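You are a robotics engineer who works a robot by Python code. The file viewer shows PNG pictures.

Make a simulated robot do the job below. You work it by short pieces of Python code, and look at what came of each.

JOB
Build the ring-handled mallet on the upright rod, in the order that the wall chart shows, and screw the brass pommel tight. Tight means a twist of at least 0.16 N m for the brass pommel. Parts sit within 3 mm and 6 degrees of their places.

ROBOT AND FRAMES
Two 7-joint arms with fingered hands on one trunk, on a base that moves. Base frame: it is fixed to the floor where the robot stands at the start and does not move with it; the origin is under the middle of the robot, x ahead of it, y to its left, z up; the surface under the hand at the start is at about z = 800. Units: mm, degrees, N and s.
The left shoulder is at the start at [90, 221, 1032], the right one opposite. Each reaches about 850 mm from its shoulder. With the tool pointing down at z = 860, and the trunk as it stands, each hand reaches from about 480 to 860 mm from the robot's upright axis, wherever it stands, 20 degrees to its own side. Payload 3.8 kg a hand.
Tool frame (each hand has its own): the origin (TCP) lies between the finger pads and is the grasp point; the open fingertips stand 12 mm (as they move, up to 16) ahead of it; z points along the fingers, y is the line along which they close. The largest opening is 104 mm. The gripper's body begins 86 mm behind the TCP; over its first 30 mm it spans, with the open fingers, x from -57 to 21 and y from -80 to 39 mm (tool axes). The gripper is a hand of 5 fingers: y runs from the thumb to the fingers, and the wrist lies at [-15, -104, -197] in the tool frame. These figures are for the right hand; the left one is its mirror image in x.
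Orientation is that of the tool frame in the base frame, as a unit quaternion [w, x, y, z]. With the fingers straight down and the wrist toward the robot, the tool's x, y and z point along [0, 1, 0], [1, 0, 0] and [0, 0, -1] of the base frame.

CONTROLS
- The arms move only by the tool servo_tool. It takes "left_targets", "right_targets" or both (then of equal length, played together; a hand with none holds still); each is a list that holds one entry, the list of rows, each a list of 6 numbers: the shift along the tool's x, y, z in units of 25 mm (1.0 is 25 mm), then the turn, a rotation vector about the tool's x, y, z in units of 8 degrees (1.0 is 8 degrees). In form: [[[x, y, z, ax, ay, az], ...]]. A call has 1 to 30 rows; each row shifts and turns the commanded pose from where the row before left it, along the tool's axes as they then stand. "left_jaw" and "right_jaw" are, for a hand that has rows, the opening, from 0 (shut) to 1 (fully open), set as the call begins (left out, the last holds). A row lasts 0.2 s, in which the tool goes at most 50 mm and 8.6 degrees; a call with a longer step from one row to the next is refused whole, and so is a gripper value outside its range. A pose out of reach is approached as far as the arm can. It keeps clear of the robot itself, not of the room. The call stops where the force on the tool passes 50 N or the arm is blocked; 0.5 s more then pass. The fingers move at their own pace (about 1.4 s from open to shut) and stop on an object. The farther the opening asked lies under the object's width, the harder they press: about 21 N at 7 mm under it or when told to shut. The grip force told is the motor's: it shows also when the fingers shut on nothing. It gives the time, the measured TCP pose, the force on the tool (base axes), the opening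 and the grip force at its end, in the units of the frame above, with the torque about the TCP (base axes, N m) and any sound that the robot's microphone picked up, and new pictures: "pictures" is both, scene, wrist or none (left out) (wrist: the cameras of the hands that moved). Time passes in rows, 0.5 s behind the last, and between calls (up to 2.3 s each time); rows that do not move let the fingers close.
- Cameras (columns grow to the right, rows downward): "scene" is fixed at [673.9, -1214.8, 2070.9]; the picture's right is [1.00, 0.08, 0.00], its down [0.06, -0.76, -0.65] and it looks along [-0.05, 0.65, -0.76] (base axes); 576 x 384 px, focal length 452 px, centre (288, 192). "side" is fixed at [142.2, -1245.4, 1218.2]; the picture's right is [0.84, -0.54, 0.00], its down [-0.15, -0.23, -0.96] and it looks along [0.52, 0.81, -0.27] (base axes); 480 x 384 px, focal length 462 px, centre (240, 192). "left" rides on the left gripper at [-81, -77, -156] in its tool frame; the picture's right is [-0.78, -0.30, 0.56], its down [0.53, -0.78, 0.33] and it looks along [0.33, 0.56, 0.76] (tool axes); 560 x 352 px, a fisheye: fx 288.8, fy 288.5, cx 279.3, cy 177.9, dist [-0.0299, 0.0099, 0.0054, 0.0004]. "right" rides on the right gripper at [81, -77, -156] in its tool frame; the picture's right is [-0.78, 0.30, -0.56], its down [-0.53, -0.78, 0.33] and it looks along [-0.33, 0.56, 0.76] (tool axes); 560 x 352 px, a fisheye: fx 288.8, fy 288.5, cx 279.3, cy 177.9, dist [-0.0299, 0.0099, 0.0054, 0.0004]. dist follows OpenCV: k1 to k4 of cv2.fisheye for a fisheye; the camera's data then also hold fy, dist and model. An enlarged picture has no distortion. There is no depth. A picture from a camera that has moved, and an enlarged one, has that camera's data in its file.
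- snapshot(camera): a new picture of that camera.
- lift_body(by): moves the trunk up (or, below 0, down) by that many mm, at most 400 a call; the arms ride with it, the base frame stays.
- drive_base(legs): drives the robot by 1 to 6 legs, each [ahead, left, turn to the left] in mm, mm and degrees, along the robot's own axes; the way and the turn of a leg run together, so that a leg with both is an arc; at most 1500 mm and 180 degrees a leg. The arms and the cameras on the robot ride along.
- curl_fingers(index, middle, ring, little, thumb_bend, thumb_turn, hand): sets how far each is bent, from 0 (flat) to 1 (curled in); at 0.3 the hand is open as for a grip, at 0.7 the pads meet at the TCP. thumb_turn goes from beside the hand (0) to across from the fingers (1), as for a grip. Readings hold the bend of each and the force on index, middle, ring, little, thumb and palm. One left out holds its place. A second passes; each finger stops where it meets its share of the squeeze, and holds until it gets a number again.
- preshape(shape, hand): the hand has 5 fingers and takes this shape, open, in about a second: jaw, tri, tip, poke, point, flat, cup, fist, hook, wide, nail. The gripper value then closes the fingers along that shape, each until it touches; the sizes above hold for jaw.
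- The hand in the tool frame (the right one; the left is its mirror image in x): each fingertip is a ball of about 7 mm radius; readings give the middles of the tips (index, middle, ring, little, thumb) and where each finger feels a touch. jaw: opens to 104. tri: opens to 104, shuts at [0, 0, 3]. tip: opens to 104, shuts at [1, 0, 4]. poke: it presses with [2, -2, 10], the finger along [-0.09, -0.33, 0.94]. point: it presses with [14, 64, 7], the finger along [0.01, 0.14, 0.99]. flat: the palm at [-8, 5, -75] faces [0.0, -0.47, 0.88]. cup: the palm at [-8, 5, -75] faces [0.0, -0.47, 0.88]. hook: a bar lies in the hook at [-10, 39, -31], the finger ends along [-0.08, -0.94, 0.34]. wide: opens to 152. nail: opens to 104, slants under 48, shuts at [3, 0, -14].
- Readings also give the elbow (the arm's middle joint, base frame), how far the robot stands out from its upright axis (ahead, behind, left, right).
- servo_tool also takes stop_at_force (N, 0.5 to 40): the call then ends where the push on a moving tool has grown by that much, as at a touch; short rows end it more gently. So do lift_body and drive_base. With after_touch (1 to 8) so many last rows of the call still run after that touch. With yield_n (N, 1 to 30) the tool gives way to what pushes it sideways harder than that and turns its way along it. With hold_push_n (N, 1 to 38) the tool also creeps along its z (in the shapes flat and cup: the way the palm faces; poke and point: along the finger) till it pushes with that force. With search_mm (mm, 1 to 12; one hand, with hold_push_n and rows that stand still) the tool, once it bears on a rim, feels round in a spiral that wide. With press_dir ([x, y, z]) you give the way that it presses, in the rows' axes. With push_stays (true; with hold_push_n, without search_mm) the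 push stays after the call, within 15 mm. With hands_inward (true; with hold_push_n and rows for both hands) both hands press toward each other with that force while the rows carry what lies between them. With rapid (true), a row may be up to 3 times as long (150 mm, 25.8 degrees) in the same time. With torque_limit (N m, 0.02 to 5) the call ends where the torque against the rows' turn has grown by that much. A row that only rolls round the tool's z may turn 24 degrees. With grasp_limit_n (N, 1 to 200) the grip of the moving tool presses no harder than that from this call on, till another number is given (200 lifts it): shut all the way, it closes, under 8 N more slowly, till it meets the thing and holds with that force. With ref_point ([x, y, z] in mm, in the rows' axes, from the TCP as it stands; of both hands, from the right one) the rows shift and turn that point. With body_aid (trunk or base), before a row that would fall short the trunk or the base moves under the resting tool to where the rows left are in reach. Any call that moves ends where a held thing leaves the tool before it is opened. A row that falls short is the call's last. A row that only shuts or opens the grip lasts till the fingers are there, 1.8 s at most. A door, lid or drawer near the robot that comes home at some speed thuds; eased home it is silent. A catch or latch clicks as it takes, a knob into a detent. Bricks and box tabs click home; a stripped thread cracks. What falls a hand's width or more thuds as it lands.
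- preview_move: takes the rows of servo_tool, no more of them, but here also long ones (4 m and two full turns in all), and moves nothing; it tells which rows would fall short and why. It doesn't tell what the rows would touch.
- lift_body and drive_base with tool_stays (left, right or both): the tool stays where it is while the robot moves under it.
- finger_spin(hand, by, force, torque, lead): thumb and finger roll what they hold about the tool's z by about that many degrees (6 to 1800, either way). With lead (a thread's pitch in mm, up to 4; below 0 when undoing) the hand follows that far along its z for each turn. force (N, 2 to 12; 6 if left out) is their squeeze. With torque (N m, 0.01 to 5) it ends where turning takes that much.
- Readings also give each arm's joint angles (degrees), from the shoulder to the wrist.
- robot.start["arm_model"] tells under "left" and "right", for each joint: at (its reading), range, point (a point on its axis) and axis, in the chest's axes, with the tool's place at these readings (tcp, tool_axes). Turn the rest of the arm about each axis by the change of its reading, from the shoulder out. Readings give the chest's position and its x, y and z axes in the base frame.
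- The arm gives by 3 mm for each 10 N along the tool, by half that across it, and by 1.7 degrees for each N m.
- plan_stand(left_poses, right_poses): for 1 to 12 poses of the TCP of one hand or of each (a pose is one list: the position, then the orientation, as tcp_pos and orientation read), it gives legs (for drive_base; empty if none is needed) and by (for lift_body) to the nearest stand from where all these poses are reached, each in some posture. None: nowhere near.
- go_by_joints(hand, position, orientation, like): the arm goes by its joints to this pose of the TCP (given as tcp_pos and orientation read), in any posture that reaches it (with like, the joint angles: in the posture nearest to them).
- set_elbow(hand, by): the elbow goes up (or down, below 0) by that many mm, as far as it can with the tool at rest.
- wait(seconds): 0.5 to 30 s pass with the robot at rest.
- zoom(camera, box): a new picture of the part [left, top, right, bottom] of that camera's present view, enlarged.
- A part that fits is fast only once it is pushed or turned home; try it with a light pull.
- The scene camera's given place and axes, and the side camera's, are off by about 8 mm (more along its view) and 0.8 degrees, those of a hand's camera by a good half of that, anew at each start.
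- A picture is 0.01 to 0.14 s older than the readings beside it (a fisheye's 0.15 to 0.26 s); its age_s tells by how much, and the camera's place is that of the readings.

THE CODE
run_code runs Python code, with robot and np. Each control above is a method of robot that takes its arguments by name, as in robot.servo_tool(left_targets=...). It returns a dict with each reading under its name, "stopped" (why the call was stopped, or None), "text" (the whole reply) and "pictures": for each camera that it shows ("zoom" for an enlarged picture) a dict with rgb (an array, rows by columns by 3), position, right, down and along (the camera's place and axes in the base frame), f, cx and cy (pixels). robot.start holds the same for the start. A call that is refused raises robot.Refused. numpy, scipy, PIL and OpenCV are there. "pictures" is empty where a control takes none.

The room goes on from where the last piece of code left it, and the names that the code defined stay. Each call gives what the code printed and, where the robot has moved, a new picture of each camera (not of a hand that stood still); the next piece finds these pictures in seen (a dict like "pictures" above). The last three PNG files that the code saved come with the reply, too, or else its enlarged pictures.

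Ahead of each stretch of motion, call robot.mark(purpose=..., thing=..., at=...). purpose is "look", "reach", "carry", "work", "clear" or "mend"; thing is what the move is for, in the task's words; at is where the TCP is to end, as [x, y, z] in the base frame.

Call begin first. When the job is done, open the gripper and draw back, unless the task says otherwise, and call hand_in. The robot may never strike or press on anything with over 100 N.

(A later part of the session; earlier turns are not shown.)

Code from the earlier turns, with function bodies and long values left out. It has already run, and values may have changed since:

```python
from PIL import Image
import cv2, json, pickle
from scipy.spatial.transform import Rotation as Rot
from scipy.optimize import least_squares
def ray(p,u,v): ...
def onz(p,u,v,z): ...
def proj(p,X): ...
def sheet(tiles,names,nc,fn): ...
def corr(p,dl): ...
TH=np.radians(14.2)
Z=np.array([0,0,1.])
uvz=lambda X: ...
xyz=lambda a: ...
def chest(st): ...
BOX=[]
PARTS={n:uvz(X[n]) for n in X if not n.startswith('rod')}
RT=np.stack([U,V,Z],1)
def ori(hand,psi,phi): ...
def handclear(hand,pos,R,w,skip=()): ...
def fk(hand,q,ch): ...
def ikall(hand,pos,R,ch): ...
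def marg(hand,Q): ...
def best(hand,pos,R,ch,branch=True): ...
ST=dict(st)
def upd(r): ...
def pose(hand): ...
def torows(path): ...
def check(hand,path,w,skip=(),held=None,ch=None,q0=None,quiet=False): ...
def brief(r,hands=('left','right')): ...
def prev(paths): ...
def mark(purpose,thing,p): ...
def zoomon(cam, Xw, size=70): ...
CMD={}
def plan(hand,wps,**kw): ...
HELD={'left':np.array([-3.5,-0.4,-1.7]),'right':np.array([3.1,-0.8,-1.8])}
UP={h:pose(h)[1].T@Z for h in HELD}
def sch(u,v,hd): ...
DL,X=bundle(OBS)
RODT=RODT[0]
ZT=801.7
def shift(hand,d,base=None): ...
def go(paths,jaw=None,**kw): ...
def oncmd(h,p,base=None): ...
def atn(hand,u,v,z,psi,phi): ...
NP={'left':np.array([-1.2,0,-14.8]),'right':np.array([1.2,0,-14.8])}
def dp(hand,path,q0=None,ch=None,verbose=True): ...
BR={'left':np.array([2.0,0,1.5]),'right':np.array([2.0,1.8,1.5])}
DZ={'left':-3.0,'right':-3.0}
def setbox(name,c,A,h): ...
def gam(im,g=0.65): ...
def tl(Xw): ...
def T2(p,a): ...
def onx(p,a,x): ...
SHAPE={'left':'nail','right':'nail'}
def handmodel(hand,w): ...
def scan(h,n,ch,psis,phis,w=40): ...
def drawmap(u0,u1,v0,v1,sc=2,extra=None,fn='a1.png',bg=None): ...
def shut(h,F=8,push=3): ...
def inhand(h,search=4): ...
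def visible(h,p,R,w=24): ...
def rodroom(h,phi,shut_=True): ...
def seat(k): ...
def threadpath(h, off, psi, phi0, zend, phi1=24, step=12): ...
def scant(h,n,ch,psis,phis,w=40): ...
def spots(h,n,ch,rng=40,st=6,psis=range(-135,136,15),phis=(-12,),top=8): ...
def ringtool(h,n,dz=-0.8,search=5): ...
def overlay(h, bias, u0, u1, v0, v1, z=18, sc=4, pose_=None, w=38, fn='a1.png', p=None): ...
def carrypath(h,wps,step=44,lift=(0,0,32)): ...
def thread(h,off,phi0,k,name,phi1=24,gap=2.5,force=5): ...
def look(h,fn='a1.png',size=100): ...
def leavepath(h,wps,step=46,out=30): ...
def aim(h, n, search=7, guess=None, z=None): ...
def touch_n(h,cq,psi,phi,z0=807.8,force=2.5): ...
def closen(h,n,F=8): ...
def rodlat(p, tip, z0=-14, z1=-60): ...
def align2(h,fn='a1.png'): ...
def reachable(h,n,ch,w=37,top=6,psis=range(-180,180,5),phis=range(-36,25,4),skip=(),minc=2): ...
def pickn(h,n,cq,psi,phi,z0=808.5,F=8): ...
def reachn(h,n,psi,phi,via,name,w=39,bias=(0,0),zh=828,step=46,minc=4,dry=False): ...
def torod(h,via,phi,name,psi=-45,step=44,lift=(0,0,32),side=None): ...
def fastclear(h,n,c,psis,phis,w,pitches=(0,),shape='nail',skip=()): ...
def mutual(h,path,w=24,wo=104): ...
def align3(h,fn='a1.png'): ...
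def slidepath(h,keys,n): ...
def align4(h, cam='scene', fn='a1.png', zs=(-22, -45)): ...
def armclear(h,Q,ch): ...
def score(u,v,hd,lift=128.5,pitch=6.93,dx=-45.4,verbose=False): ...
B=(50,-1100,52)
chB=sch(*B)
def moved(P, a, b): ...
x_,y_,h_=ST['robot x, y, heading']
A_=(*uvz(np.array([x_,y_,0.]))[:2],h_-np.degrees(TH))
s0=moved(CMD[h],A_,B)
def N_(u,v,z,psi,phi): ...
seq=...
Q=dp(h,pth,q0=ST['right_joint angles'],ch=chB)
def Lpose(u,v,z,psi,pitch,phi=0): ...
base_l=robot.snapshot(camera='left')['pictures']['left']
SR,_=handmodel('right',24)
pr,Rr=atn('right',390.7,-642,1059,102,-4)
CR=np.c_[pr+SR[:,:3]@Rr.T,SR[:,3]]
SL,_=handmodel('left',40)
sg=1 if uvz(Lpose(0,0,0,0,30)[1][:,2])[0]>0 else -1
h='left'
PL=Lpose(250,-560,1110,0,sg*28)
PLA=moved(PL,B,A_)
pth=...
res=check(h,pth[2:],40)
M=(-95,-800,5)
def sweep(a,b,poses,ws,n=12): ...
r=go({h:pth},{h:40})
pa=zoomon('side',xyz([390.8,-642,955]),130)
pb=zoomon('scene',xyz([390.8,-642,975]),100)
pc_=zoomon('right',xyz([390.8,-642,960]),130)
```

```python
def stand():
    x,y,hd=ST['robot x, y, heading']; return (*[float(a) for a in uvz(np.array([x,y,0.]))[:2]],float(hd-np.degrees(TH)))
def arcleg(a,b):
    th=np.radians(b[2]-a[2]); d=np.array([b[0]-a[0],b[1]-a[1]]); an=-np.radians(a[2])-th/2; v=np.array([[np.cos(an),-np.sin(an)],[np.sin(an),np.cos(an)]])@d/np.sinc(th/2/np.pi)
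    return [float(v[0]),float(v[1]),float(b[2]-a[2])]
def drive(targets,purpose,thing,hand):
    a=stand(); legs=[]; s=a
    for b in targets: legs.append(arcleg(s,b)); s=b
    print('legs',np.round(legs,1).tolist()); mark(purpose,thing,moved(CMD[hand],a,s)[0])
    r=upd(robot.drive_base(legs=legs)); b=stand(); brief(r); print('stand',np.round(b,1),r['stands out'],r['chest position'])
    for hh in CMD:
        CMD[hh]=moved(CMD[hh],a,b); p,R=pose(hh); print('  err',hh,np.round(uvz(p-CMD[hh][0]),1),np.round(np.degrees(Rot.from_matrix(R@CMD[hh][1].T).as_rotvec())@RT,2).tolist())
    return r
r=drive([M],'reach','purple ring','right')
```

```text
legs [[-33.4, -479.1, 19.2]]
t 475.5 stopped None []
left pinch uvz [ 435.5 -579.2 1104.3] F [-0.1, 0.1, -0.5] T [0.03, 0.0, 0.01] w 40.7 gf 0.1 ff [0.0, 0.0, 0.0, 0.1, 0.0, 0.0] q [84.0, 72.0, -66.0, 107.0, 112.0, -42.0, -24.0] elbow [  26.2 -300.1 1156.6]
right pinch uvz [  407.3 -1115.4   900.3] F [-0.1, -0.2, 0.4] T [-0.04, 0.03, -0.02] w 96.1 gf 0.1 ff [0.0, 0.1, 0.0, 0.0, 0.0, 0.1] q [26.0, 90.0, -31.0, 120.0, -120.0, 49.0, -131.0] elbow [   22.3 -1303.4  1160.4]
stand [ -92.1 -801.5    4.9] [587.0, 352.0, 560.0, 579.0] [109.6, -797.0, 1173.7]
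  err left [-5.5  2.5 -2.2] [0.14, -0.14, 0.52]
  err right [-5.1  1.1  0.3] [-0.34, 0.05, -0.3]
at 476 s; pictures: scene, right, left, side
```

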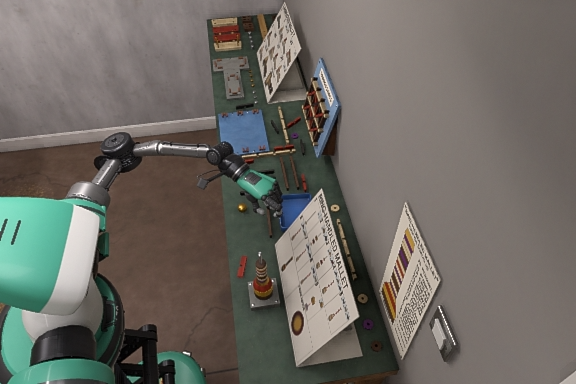

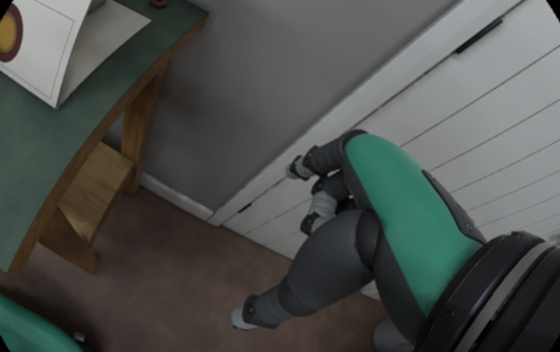

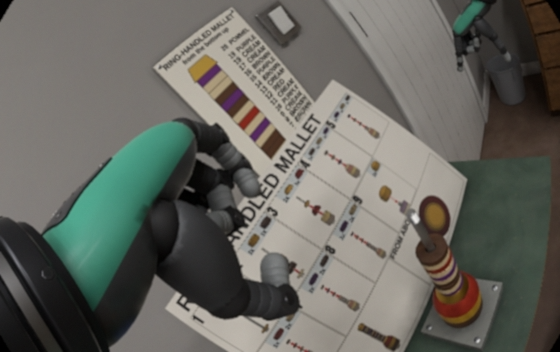

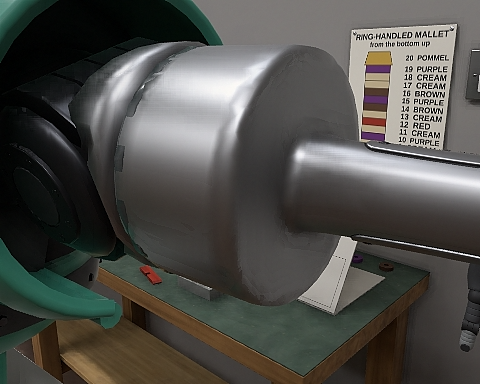

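```python
pr=corr(seen['right'],DL['right']); print([np.round(uvz(onz(pr,*a,0))) for a in [(212,224),(222,228),(143,186)]])
setbox('doorframe',[735,-1500,1050],np.eye(3),[22,450,1050])
h='right'; SHAPE[h]='nail'; S0=stand()
PRE=atn(h,630,-965,875,108,-24); PM=moved(PRE,B,S0); print(uvz(PM[0]))
ch=chest(ST); Q,E,d=ikall(h,*PM,ch); ok=(Q[:,5]<0)&(Q[:,4]>0); Q=Q[ok]; E=E[ok]
for q,e in list(zip(Q,E))[::max(1,len(Q)//10)]: print(np.round(q).astype(int).tolist(),np.round(uvz(e)),int(marg(h,q)))
q0=np.array(ST['right_joint angles']); k=np.abs(Q[:,1]-58).argmin(); q1=Q[k]; print('like',q1)
for t in np.linspace(0,1,9):
    p,R,pts,axs=fk(h,q0+(q1-q0)*t,ch); ln=CMD[h][0]+(PM[0]-CMD[h][0])*np.clip((p-CMD[h][0])@(PM[0]-CMD[h][0])/np.sum((PM[0]-CMD[h][0])**2),0,1)
    print(round(t,2),np.round(uvz(p)),int(np.linalg.norm(p-ln)),handclear(h,p,R,104,('table',)))
print(sweep(S0,B,{'left':CMD['left'],'right':PM},{'left':40,'right':104}))
```

```text
[array([  726., -1231.,     0.]), array([  731., -1275.,     0.]), array([ 724., -919.,    0.])]
[  408.5 -1137.6   862.5]
[-17, 116, -12, 112, 151, -6, -91] [   66. -1275.  1268.] 12
[-8, 102, -14, 112, 104, -17, -53] [   34. -1299.  1214.] 31
[117, 93, -130, 112, 90, -29, -49] [    8. -1307.  1154.] 16
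[1, 37, 19, 112, 61, -75, -63] [  -11. -1200.   941.] 31
[7, 24, 24, 112, 52, -85, -71] [    7. -1144.   908.] 29
[13, 12, 30, 112, 42, -94, -79] [   33. -1085.   891.] 20
[21, 0, 37, 112, 31, -102, -89] [   65. -1027.   892.] 13
[30, -10, 46, 112, 18, -107, -101] [ 101. -974.  910.] 8
[41, -19, 56, 112, 4, -109, -114] [ 137. -930.  945.] 3
[-25, 81, 16, 112, 86, -36, -49] [   -3. -1305.  1122.] 31
[-13, 67, 12, 112, 78, -48, -52] [  -17. -1288.  1059.] 31
[-6, 54, 14, 112, 70, -60, -56] [  -21. -1256.  1000.] 31
like [ -7.7  57.3  13.5 112.3  72.1 -57.3 -55.3]
0.0 [  408. -1115.   904.] 5 (231.5, 'idx', 'board')
0.12 [  411. -1009.   944.] 114 (137.8, 'tip', 'board')
0.25 [ 433. -958. 1025.] 200 (103.8, 'tip', 'board')
0.38 [ 472. -976. 1100.] 249 (115.3, 'tip', 'board')
0.5 [  515. -1045.  1129.] 257 (152.8, 'tip', 'doorframe')
0.62 [  539. -1128.  1093.] 227 (135.7, 'tip', 'doorframe')
0.75 [  529. -1181.  1009.] 169 (150.4, 'tip', 'doorframe')
0.88 [  481. -1182.   918.] 95 (197.9, 'tip', 'doorframe')
1.0 [  408. -1138.   862.] 0 (202.8, 'tip', 'board')
[((98.0, 'tip', 'rod'), 'left', np.float64(0.0)), ((53.6, 'tip', 'foot'), 'right', np.float64(1.0))]
at 476 s; pictures: none, as the robot has not moved
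```

```python
setbox('doorframe',[735,-1650,1050],np.eye(3),[22,450,1050])
def quat(R): x,y,z,w=Rot.from_matrix(R).as_quat(); return [float(w),float(x),float(y),float(z)]
h='right'; mark('reach','purple ring',PM[0])
try:
    r=upd(robot.go_by_joints(hand=h,position=[float(a) for a in PM[0]],orientation=quat(PM[1]),like=[float(a) for a in q1])); brief(r,(h,)); CMD[h]=PM
    p,R=pose(h); print('err',uvz(p-PM[0]),np.degrees(Rot.from_matrix(R@PM[1].T).as_rotvec())@RT)
except robot.Refused as e: print('refused',e)
```

```text
t 480.8 stopped None []
right pinch uvz [  409.9 -1137.8   859.1] F [-0.7, 0.5, -0.7] T [0.0, -0.02, 0.0] w 96.1 gf 0.1 ff [0.0, 0.0, 0.0, 0.0, 0.1, 0.1] q [-8.0, 57.0, 14.0, 112.0, 72.0, -57.0, -55.0] elbow [  -21.6 -1262.6  1014.6]
err [-0.   0.6  0.3] [ 0.2 -0.1 -0.1]
at 481 s; pictures: scene, right, side
```

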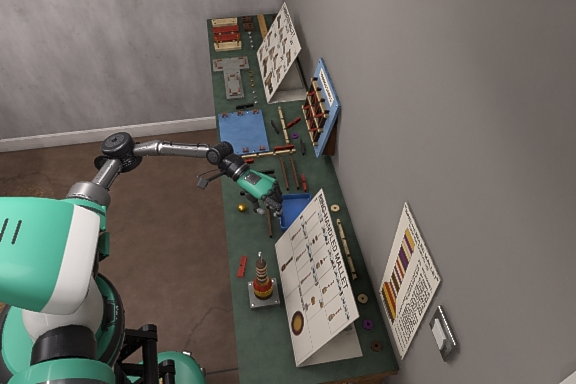

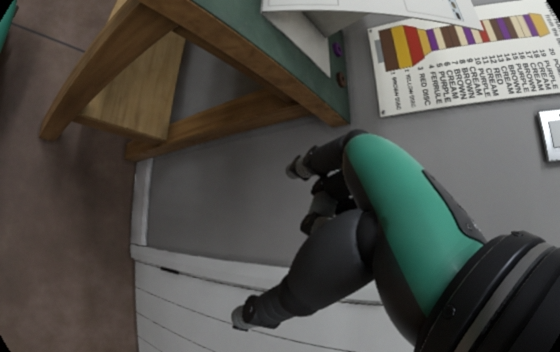

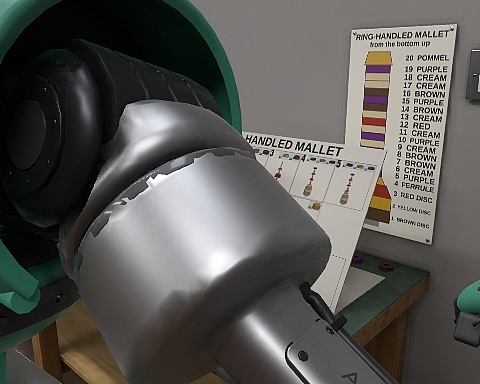

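```python
r=upd(robot.preshape(shape='nail',hand='right'))
r=drive([B],'reach','purple ring','right')
print(uvz(CMD['right'][0]+CMD['right'][1]@NP['right']))
```

```text
legs [[-17.8, -339.9, 47.1]]
t 486.8 stopped None []
left pinch uvz [ 243.8 -558.7 1104.1] F [0.8, -0.2, 0.2] T [0.02, -0.02, 0.02] w 40.7 gf 0.0 ff [0.0, 0.0, 0.1, 0.0, 0.0, 0.0] q [85.0, 72.0, -65.0, 107.0, 112.0, -42.0, -24.0] elbow [-239.8 -669.8 1156.3]
right pinch uvz [ 639.  -956.9  858.7] F [-0.4, -0.4, 0.1] T [0.0, 0.01, -0.02] w 96.1 gf 0.1 ff [0.0, 0.0, 0.1, 0.0, 0.1, 0.1] q [-8.0, 57.0, 14.0, 113.0, 72.0, -57.0, -55.0] elbow [  441.6 -1360.4  1016.3]
stand [   44.  -1097.1    52.1] [587.0, 370.0, 560.0, 544.0] [318.4, -1048.3, 1172.8]
  err left [-1.4 -1.9 -2.4] [0.27, -0.11, 0.68]
  err right [ 6.5  0.9 -0.1] [0.13, -0.04, 0.03]
[ 624.  -961.2  875. ]
at 487 s; pictures: scene, right, left, side
```

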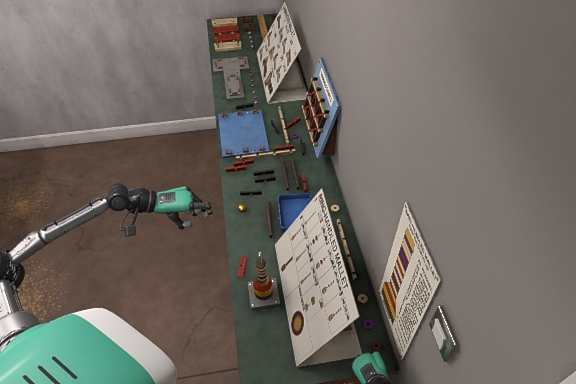

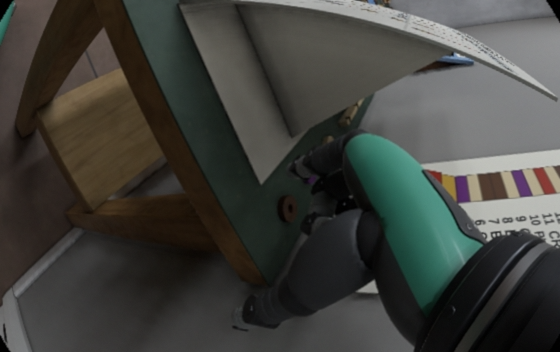

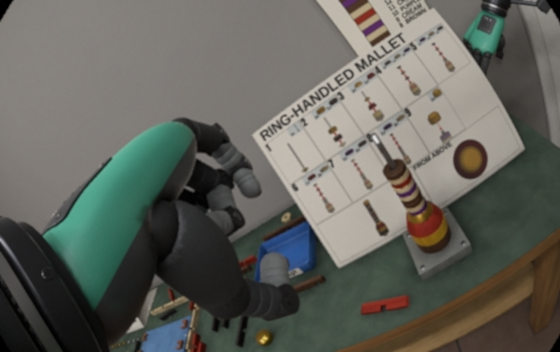

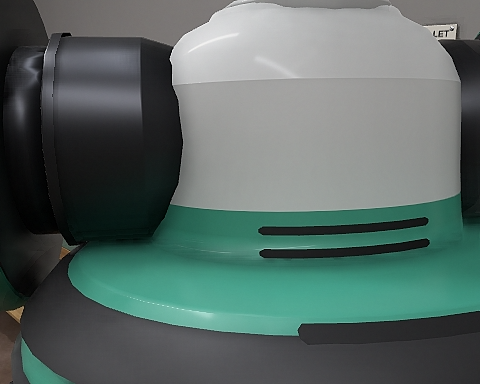

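```python
h='right'; CMD[h]=shift(h,[5.5,0.9,0]); 
a,b,vis=aim(h,'B2',search=10,guess=X['B2']); 
p=zoomon(h,xyz([670,-880,ZT]),230); Image.fromarray(gam(p['rgb'],.6)).resize((1120,1120),Image.BICUBIC).save('a2.png'); q=oncmd(h,p)
LM={'foot corner':(643.8,-877.5,805.2),'table corner':(735.6,-929,801.5),'chart corner':(732.8,-926,862.6),'B2':tuple(PARTS['B2'])}
for n,w in LM.items(): print(n,np.round(proj(q,xyz(w))*2,1))
overlay(h,np.zeros(3),540,760,-960,-740,z=2,fn='a1.png',p=p)
Image.fromarray(vis).save('a3.png')
```

```text
aim right B2 free [ 688.7 -860.7  807.9] at assumed height [ 686.8 -863.2  809.9] scores [0.8 0.8 0.8 0.8 0.7 0.6 0.6]
foot corner [535.1 421.4]
table corner [572.5 875.4]
chart corner [817.1 892.3]
B2 [657.8 523.4]
at 491 s; pictures: a2.png, a1.png, a3.png
```

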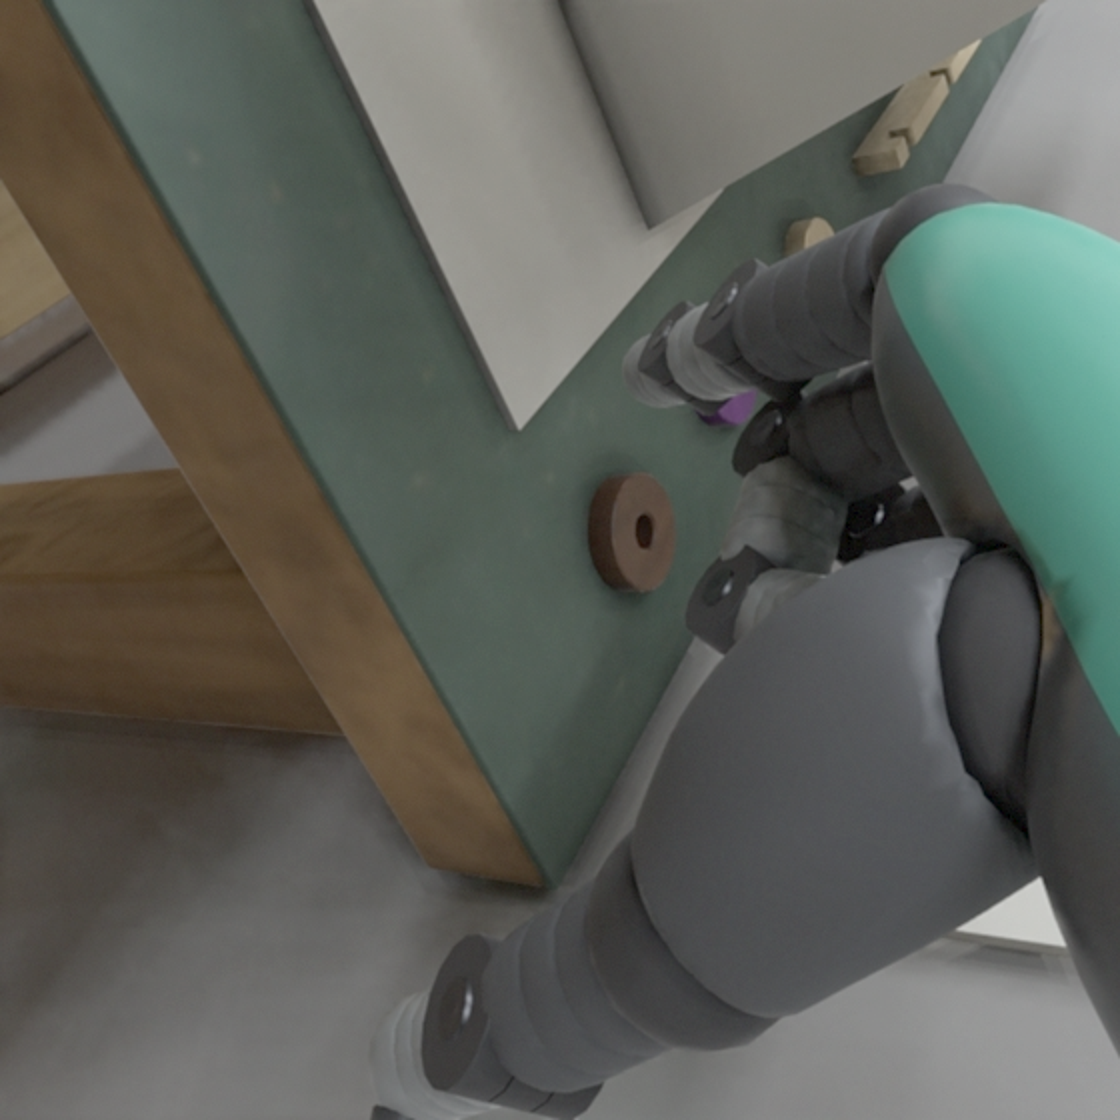

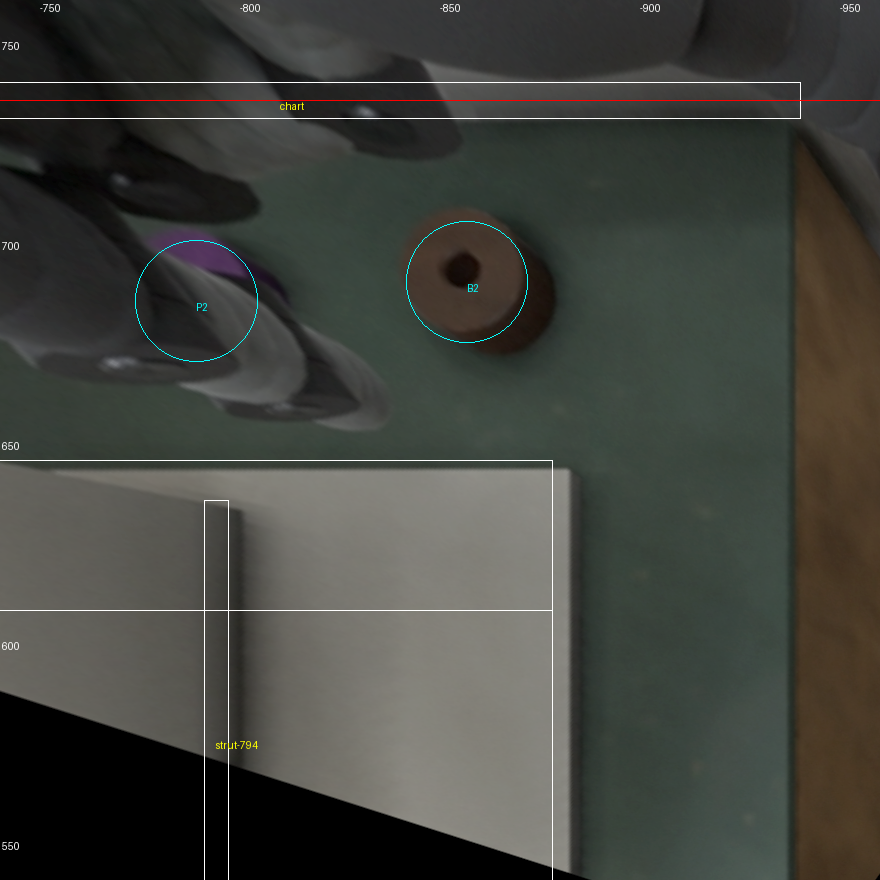

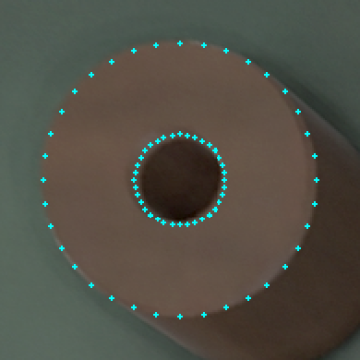

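```python
h='right'; obs={'foot corner':(520,426),'table corner':(550,888),'B2':(645,531)}
def f(x):
    q2=dict(q); q2['position']=q['position']+xyz(x); return np.concatenate([proj(q2,xyz(LM[n]))*2+.5-np.array(a) for n,a in obs.items()])
S=least_squares(f,np.zeros(3)); print('true minus commanded',S.x,np.round(S.fun,1))
q2=dict(q); q2['position']=q['position']+xyz(S.x)
print('strut foot',uvz(onz(q2,325,114,805.2)))
def onv(p,a,v):
    o,d=ray(p,a[0]/2,a[1]/2); o=uvz(o).astype(float); d=d@RT; return np.round(o+d*(v-o[1])/d[1],1)
for a in [(650,228),(724,187),(900,85),(1040,5)]: print(onv(q2,a,-797))
p=robot.snapshot(camera=h)['pictures'][h]; pz=robot.zoom(camera=h,box=[170,0,450,176])['pictures']['zoom']; qz=oncmd(h,pz); qz['position']=qz['position']+xyz(S.x); im=gam(pz['rgb'],.7).copy(); print(im.shape)
for n,c,A,hh in BOX:
    if n in('strut-794','board'):
        C=np.array([c+(np.array([a,b,e])*hh)@A for a in(-1,1) for b in(-1,1) for e in(-1,1)])
        for i in range(8):
            for j in (1,2,4):
                if i&j==0:
                    for t in np.linspace(0,1,60):
                        w=xyz(C[i]*(1-t)+C[i|j]*t)
                        if (w-qz['position'])@qz['along']>20: cv2.circle(im,tuple(int(x) for x in proj(qz,w)),1,(255,0,255) if n=='board' else (0,255,255),-1)
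Image.fromarray(im).resize((im.shape[1]*2,im.shape[0]*2),Image.BICUBIC).save('a1.png')
```

```text
true minus commanded [2.5 5.7 0.8] [-3.2  0.8  4.9  0.3 -1.8 -1.2]
strut foot [ 634.9 -794.5  805.2]
[ 634.  -797.   806.8]
[ 627.  -797.   831.9]
[ 611.9 -797.   882.7]
[ 602.2 -797.   915.7]
(560, 560, 3)
at 493 s; pictures: a1.png
```

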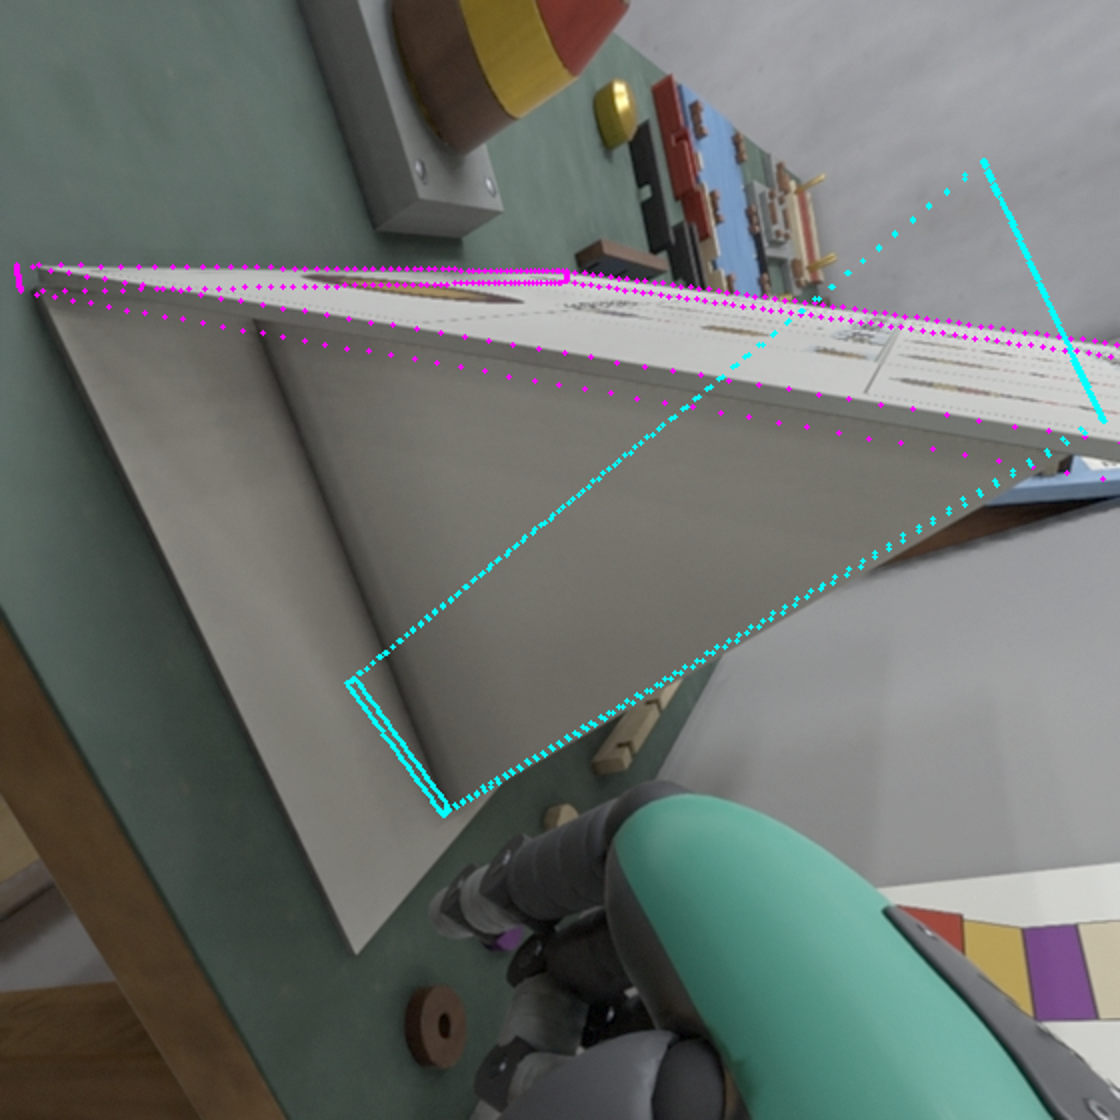

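```python
h='right'; CMD[h]=shift(h,[2.5,5.0,0.8]); BR[h]=np.zeros(3); DZ[h]=0
setbox('strutfill',[545,-794,835],np.eye(3),[65,3,33]); setbox('strutfill2',[560,-794,890],np.eye(3),[38,3,30]); setbox('foot',[549.5,-668,803.3],np.eye(3),[94.5,210,2]); setbox('chart',[735,-805,1105],np.eye(3),[3.5,125,245]); setbox('table',[513.6,110,779.8],np.eye(3),[222,1039,21.9])
c=PARTS['P2']; print(fastclear(h,'P2',c,range(110,135,2),range(-36,-22,2),37)[:4]); psi,phi=122,-30
pth=plan(h,[atn(h,668,-925,858,116,-29),atn(h,684,-860,842,120,phi),atn(h,c[0],c[1]-4,832,psi,phi),atn(h,c[0],c[1],828,psi,phi)],n=9,blend=12)
Q=dp(h,pth)
for i,((p,R),q) in enumerate(zip(pth[1:],Q)):
    w=max(38,104-55*0.2*(i+1)); print(np.round(uvz(p+R@NP[h])),int(w),handclear(h,p,R,w,('P2',)),handclear(h,p,R,min(w,58),('P2',)),int(armclear(h,[q],chest(ST))[0]))
r=prev({h:pth})
```

```text
[(7.2, 124, -30, 0, 'palm', 'strut-794'), (7.1, 122, -28, 0, 'wrist', 'chart'), (7.0, 122, -30, 0, 'palm', 'strut-794'), (6.3, 120, -26, 0, 'wrist', 'chart')]
cost 835 max step 8 min margin 34 min|q6| 59 end [37, 31, -10, 72, 61, -63, -85]
[ 640. -948.  872.] 93 (46.0, 'tip', 'foot') (52.6, 'curl', 'chart') 87
[ 656. -935.  864.] 82 (36.8, 'tip', 'foot') (38.8, 'curl', 'chart') 69
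[ 670. -916.  856.] 71 (26.4, 'curl', 'chart') (26.9, 'curl', 'chart') 53
[ 676. -891.  850.] 60 (21.3, 'curl', 'chart') (21.3, 'curl', 'chart') 45
[ 682. -866.  844.] 49 (16.0, 'curl', 'chart') (16.0, 'curl', 'chart') 36
[ 684. -840.  839.] 38 (14.5, 'curl', 'chart') (14.5, 'curl', 'chart') 33
[ 684. -814.  835.] 38 (13.2, 'idx', 'strut-794') (13.2, 'idx', 'strut-794') 29
[ 685. -796.  831.] 38 (12.3, 'idx', 'strut-794') (12.3, 'idx', 'strut-794') 27
[ 685. -789.  828.] 38 (12.0, 'wrist', 'chart') (12.0, 'wrist', 'chart') 27
preview: every row is in reach
right fingertips at the last pose, as now bent (base frame): [[822.0, -554.0, 814.0], [854.0, -609.0, 861.0], [863.0, -604.0, 876.0], [869.0, -601.0, 888.0], [906.0, -636.0, 815.0]]
at 495 s; pictures: scene, side
```

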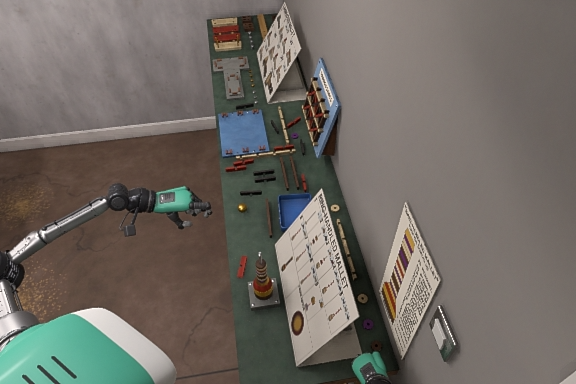

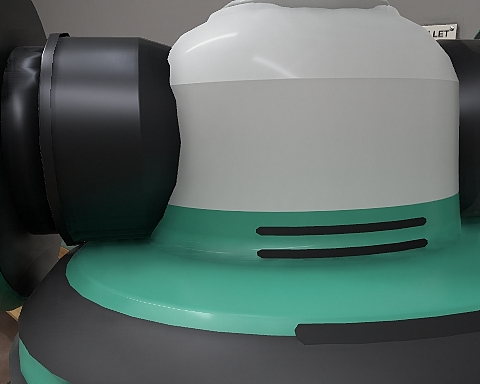

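```python
h='right'; mark('reach','purple ring',pth[-1][0])
r=go({h:pth},{h:37}); print(r['right_fingertips'])
a,b,vis=aim(h,'P2',search=7,guess=X['P2'],z=809.3)
pa=zoomon('scene',X['P2']+40*Z,260); Image.fromarray(gam(pa['rgb'],.7)).resize((1152,768),Image.BICUBIC).save('a2.png')
pb=zoomon(h,X['P2'],170); sheet([cv2.resize(vis,(560,560)),gam(pb['rgb'],.6)],['',''],2,'a1.png')
```

```text
t 497.1 stopped None []
right pinch uvz [ 689.8 -787.6  812.4] F [-1.0, -0.7, 0.6] T [0.01, 0.01, -0.03] w 36.3 gf 0.0 ff [0.0, 0.0, 0.0, 0.0, 0.0, 0.0] q [38.0, 38.0, -20.0, 74.0, 69.0, -57.0, -82.0] elbow [  476.3 -1189.2   981.5]
  err right [-3.7 -4.8 -0.4] [0.09, 0.15, -0.2]
[[1.0, 25.9, -12.3], [-8.7, -3.3, -46.6], [-25.3, -7.1, -55.5], [-35.6, -8.2, -62.0], [0.7, -26.9, -15.1]]
aim right P2 free [ 687.2 -787.9  808.5] at assumed height [ 686.6 -788.9  809.3] scores [0.8 0.8 0.8 0.7 0.6 0.6 0.6]
at 497 s; pictures: scene, right, side, a2.png, a1.png
```

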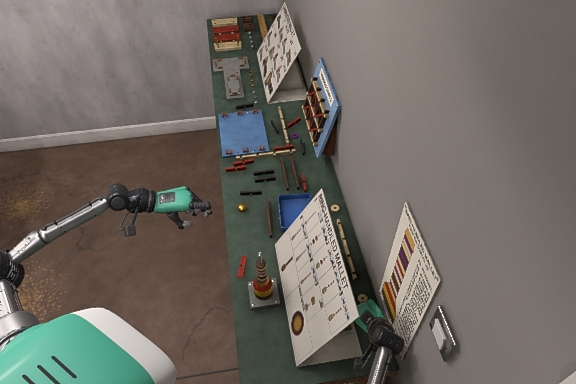

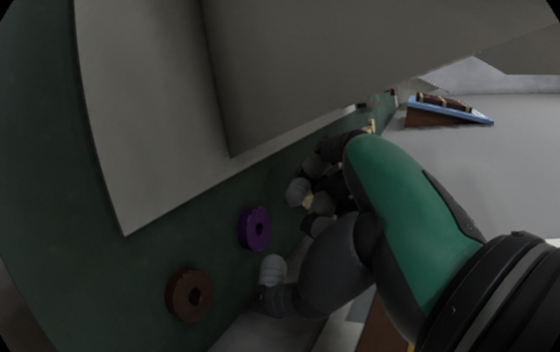

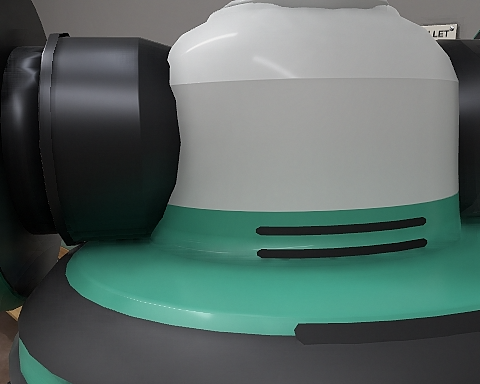

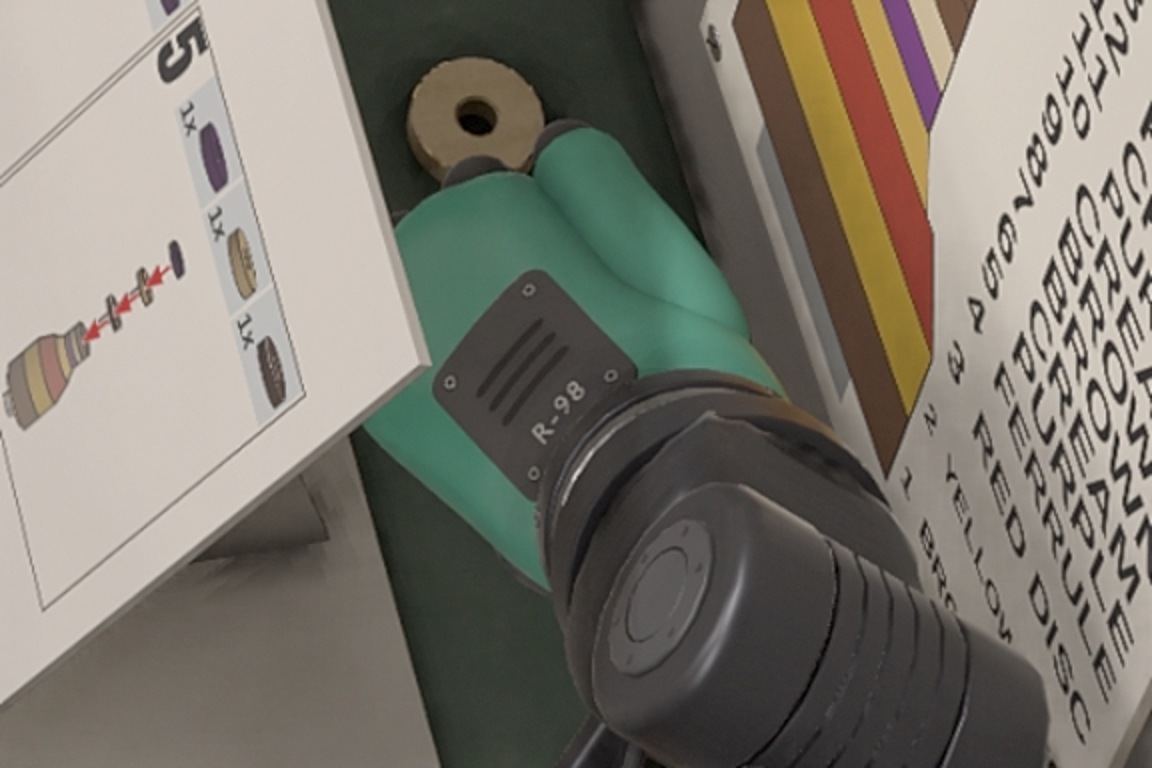

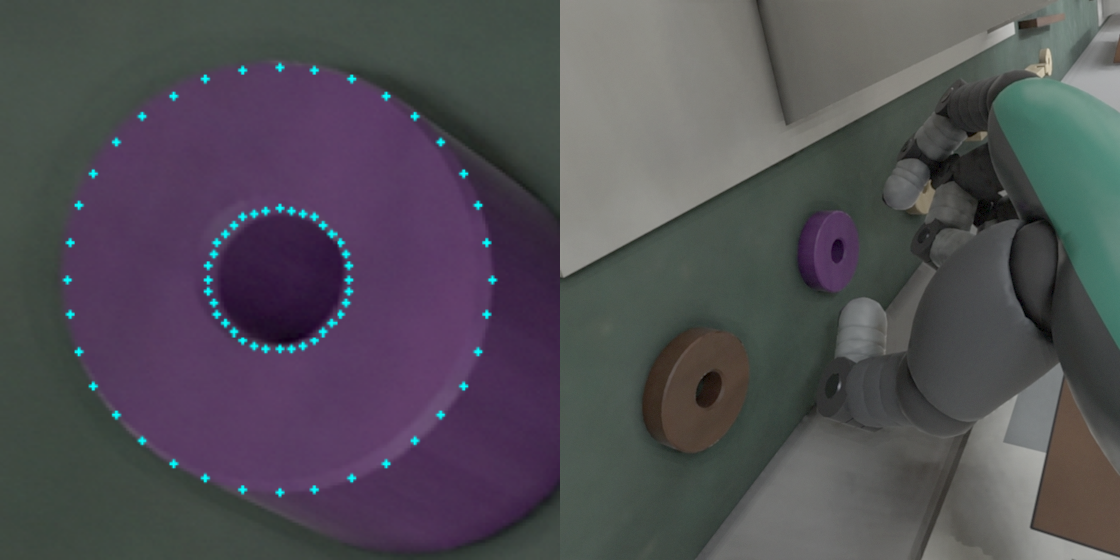

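```python
h='right'; cq=np.array([686.6,-788.9])
def centred(h,size=62):
    # ring on the bench against the pinch, the bench's height taken from the nail's touch
    R=CMD[h][1]; UP[h]=R.T@Z; lean=np.degrees(np.arccos(abs(UP[h][2]))); HELD[h]=NP[h]-(1.3 if lean<15 else 0.8)*UP[h]; Hh,v=inhand(h,6); e=R@(Hh-HELD[h]); ex=R[:,0]-Z*R[2,0]; ex/=np.linalg.norm(ex)
    print('off along x',round(e@ex,1),'along y',round(e@R[:,1],1)); return e@ex,ex,v
mark('reach','purple ring',atn(h,*cq,810,psi,phi)[0])
r=touch_n(h,cq,psi,phi,811,force=2); print(r['right_finger forces'])
dx,ex,v=centred(h); Image.fromarray(v).save('a1.png')
```

```text
t 499.3 stopped stopped in row 8 (right hand): the force on the tool changed by as much as was asked; the commanded pose now lies on the row's line, as far along as the tool got []
right pinch uvz [ 691.9 -786.8  793.1] F [-0.2, 0.0, -0.7] T [-0.01, 0.0, 0.0] w 36.8 gf 0.0 ff [0.6, 0.0, 0.0, 0.0, 0.3, 0.0] q [38.0, 37.0, -20.0, 70.0, 70.0, -55.0, -84.0] elbow [  472.7 -1183.2   977.3]
  err right [-3.5 -4.2  3.8] [0.09, 0.15, -0.2]
NP cmd [ 683.1 -793.1  808.3] [[5.3, 21.2, -6.3], None, None, None, [7.5, -21.2, -7.9]]
[0.6, 0.0, 0.0, 0.0, 0.3, 0.0]
in hand [  1.    0.4 -13.1] 0.77 | free fit [  1.1   0.1 -13.6] tilt vs assumed (tool x,y) [0.2 0.2] [0.72]
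off along x -1.4 along y 1.1
at 499 s; pictures: scene, right, side, a1.png
```

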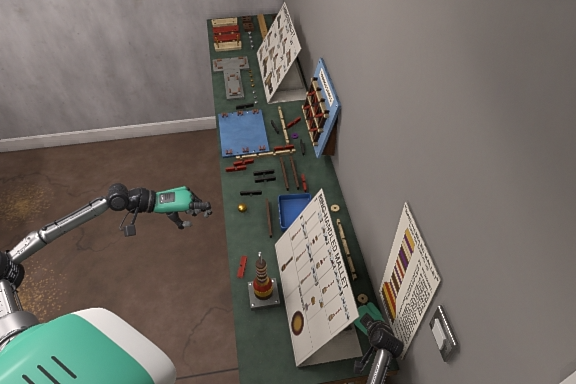

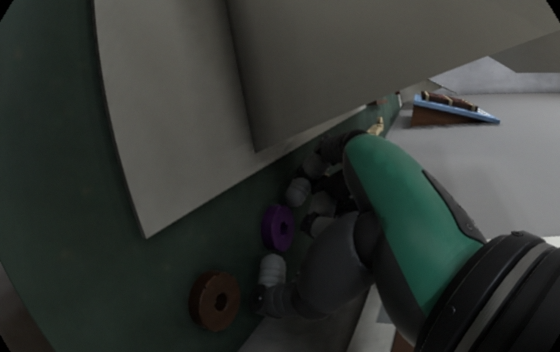

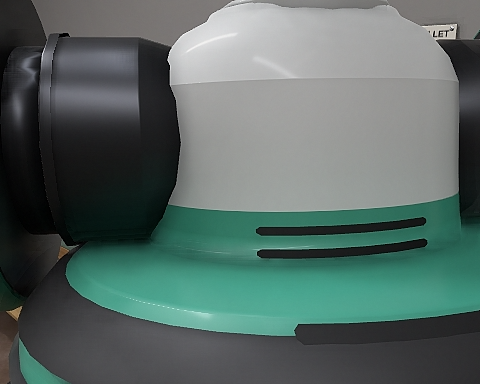

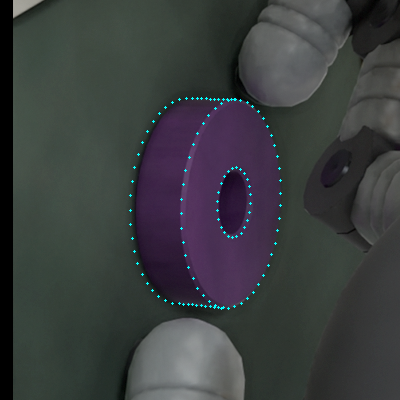

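```python
RO={'left':np.zeros(3),'right':xyz([-3.5,-4.3,0])}
def go(paths,jaw=None,**kw):
    a={}
    for h,pth in paths.items(): a[h+'_targets']=[torows(pth)]
    for h,w in (jaw or {}).items(): a[h+'_jaw']=float(np.clip(w/104,0,1))
    r=upd(robot.servo_tool(**a,**kw)); brief(r,tuple(paths))
    for h,pth in paths.items():
        p,R=pose(h); p=p-RO[h]; e=p-pth[-1][0]; print('  err',h,np.round(uvz(e),1),np.round(np.degrees(Rot.from_matrix(R@pth[-1][1].T).as_rotvec())@RT,2).tolist())
        if r['stopped'] is None and np.linalg.norm(e)<11: CMD[h]=pth[-1]
        else:
            b=(1e9,)
            for (p0,Ra),(p1,Rb) in zip(pth[:-1],pth[1:]):
                t=np.clip((p-p0)@(p1-p0)/max(1e-9,(p1-p0)@(p1-p0)),0,1); c=p0+t*(p1-p0); dd=np.linalg.norm(c-p)
                if dd<b[0]: b=(dd,c,Ra@Rot.from_rotvec(t*Rot.from_matrix(Ra.T@Rb).as_rotvec()).as_matrix())
            ok=b[0]<7 and np.degrees(Rot.from_matrix(b[2].T@R).magnitude())<1.5; CMD[h]=b[1:] if ok else (p,R)
            if not ok: print('  bookkeeping set to the reading')
    return r
h='right'; CMD[h]=atn(h,686.6,-788.9,808.3,psi,phi)
out=[]
for u in (658,662,666,670,674):
    for v in (-895,-899,-903):
        o1=fastclear(h,'P2',np.array([u,v,810.]),range(85,125,5),(-30,),37); o2=fastclear(h,'P2',np.array([u,v,810.]),range(80,125,5),(-3,),37); out.append((min(o1[0][0],o2[0][0]),u,v,o1[0],o2[0]))
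out.sort(reverse=True); [print(o) for o in out[:6]]
```

```text
(8.4, 662, -903, (8.9, 90, -30, 0, 'idx', 'foot'), (8.4, 95, -3, 0, 'tip', 'foot'))
(7.9, 662, -899, (7.9, 90, -30, 0, 'tip', 'B2'), (8.4, 95, -3, 0, 'tip', 'foot'))
(7.9, 658, -903, (8.6, 85, -30, 0, 'idx', 'foot'), (7.9, 85, -3, 0, 'idx', 'B2'))
(7.5, 658, -899, (8.6, 85, -30, 0, 'idx', 'foot'), (7.5, 85, -3, 0, 'idx', 'B2'))
(7.1, 658, -895, (7.9, 85, -30, 0, 'tip', 'B2'), (7.1, 85, -3, 0, 'tip', 'B2'))
(6.8, 666, -903, (8.4, 95, -30, 0, 'tip', 'B2'), (6.8, 95, -3, 0, 'wrist', 'wall'))
at 499 s; pictures: none, as the robot has not moved
```

```python
h='right'; mark('reach','purple ring',CMD[h][0])
v=closen(h,'P2'); Image.fromarray(v).save('a2.png')
c0=uvz(CMD[h][0]+CMD[h][1]@NP[h]); z0=c0[2]
wps=[atn(h,c0[0],c0[1]-1,z0+16,psi,phi),atn(h,682,-850,z0+18,114,phi),atn(h,665,-897,z0+17,95,phi),atn(h,663.5,-901,z0+5,92,phi)]
pth=plan(h,wps,n=13,blend=8); res=check(h,pth,25,skip=('table',),held=None); dp(h,pth)
assert res['hand'][0][0]>4
mark('carry','purple ring',pth[-1][0])
r=go({h:pth}); print(r.get('right_touch')); Hh,v=inhand(h); Image.fromarray(v).save('a1.png')
```

```text
t 500.6 stopped None []
right pinch uvz [ 691.6 -786.7  793.1] F [0.2, 1.0, 3.5] T [0.05, 0.06, -0.01] w 24.6 gf 8.0 ff [8.6, 0.1, 0.0, 0.0, 6.7, 0.1] q [38.0, 37.0, -20.0, 70.0, 70.0, -55.0, -84.0] elbow [  472.7 -1183.2   977.3]
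moved [-0.3  0.2  0. ] [3.5, 18.8, -14.9] [2.2, -20.8, -14.3] [[3.6, 14.2, -12.2], None, None, None, [2.8, -14.9, -14.0]]
in hand [  0.3   0.4 -12.1] 0.67 | free fit [-9.6 12.5  7.7] tilt vs assumed (tool x,y) [ 2.9 -3.4] [0.52]
right 13 rows {'hand': ((7.5, 'tip', 'B2'), 4), 'arm': (25, 'chart', 1), 'margin': [58, 58, 58, 59, 58, 55, 52, 49, 46, 44, 41, 41, 41], 'q': [9.0, 47.0, -7.0, 103.0, 40.0, -50.0, -34.0]}
cost 586 max step 5 min margin 41 min|q6| 53 end [8, 41, -2, 103, 38, -53, -39]
t 503.7 stopped None []
right pinch uvz [ 672.1 -904.3  798. ] F [0.2, 0.5, -0.1] T [-0.01, 0.0, -0.02] w 24.5 gf 3.4 ff [4.6, 0.1, 0.0, 0.0, 4.4, 0.0] q [7.0, 47.0, -5.0, 104.0, 40.0, -49.0, -34.0] elbow [  433.5 -1307.3   968. ]
  err right [ 1.3 -0.  -0.1] [0.36, -0.02, 0.21]
[[2.4, 14.3, -12.9], None, None, None, [3.4, -14.9, -12.6]]
in hand [  2.2  -1.1 -13.2] 0.71 | free fit [  2.2  -1.2 -13.7] tilt vs assumed (tool x,y) [ 0.2 -2.2] [0.59]
at 504 s; pictures: scene, right, side, a2.png, a1.png
```

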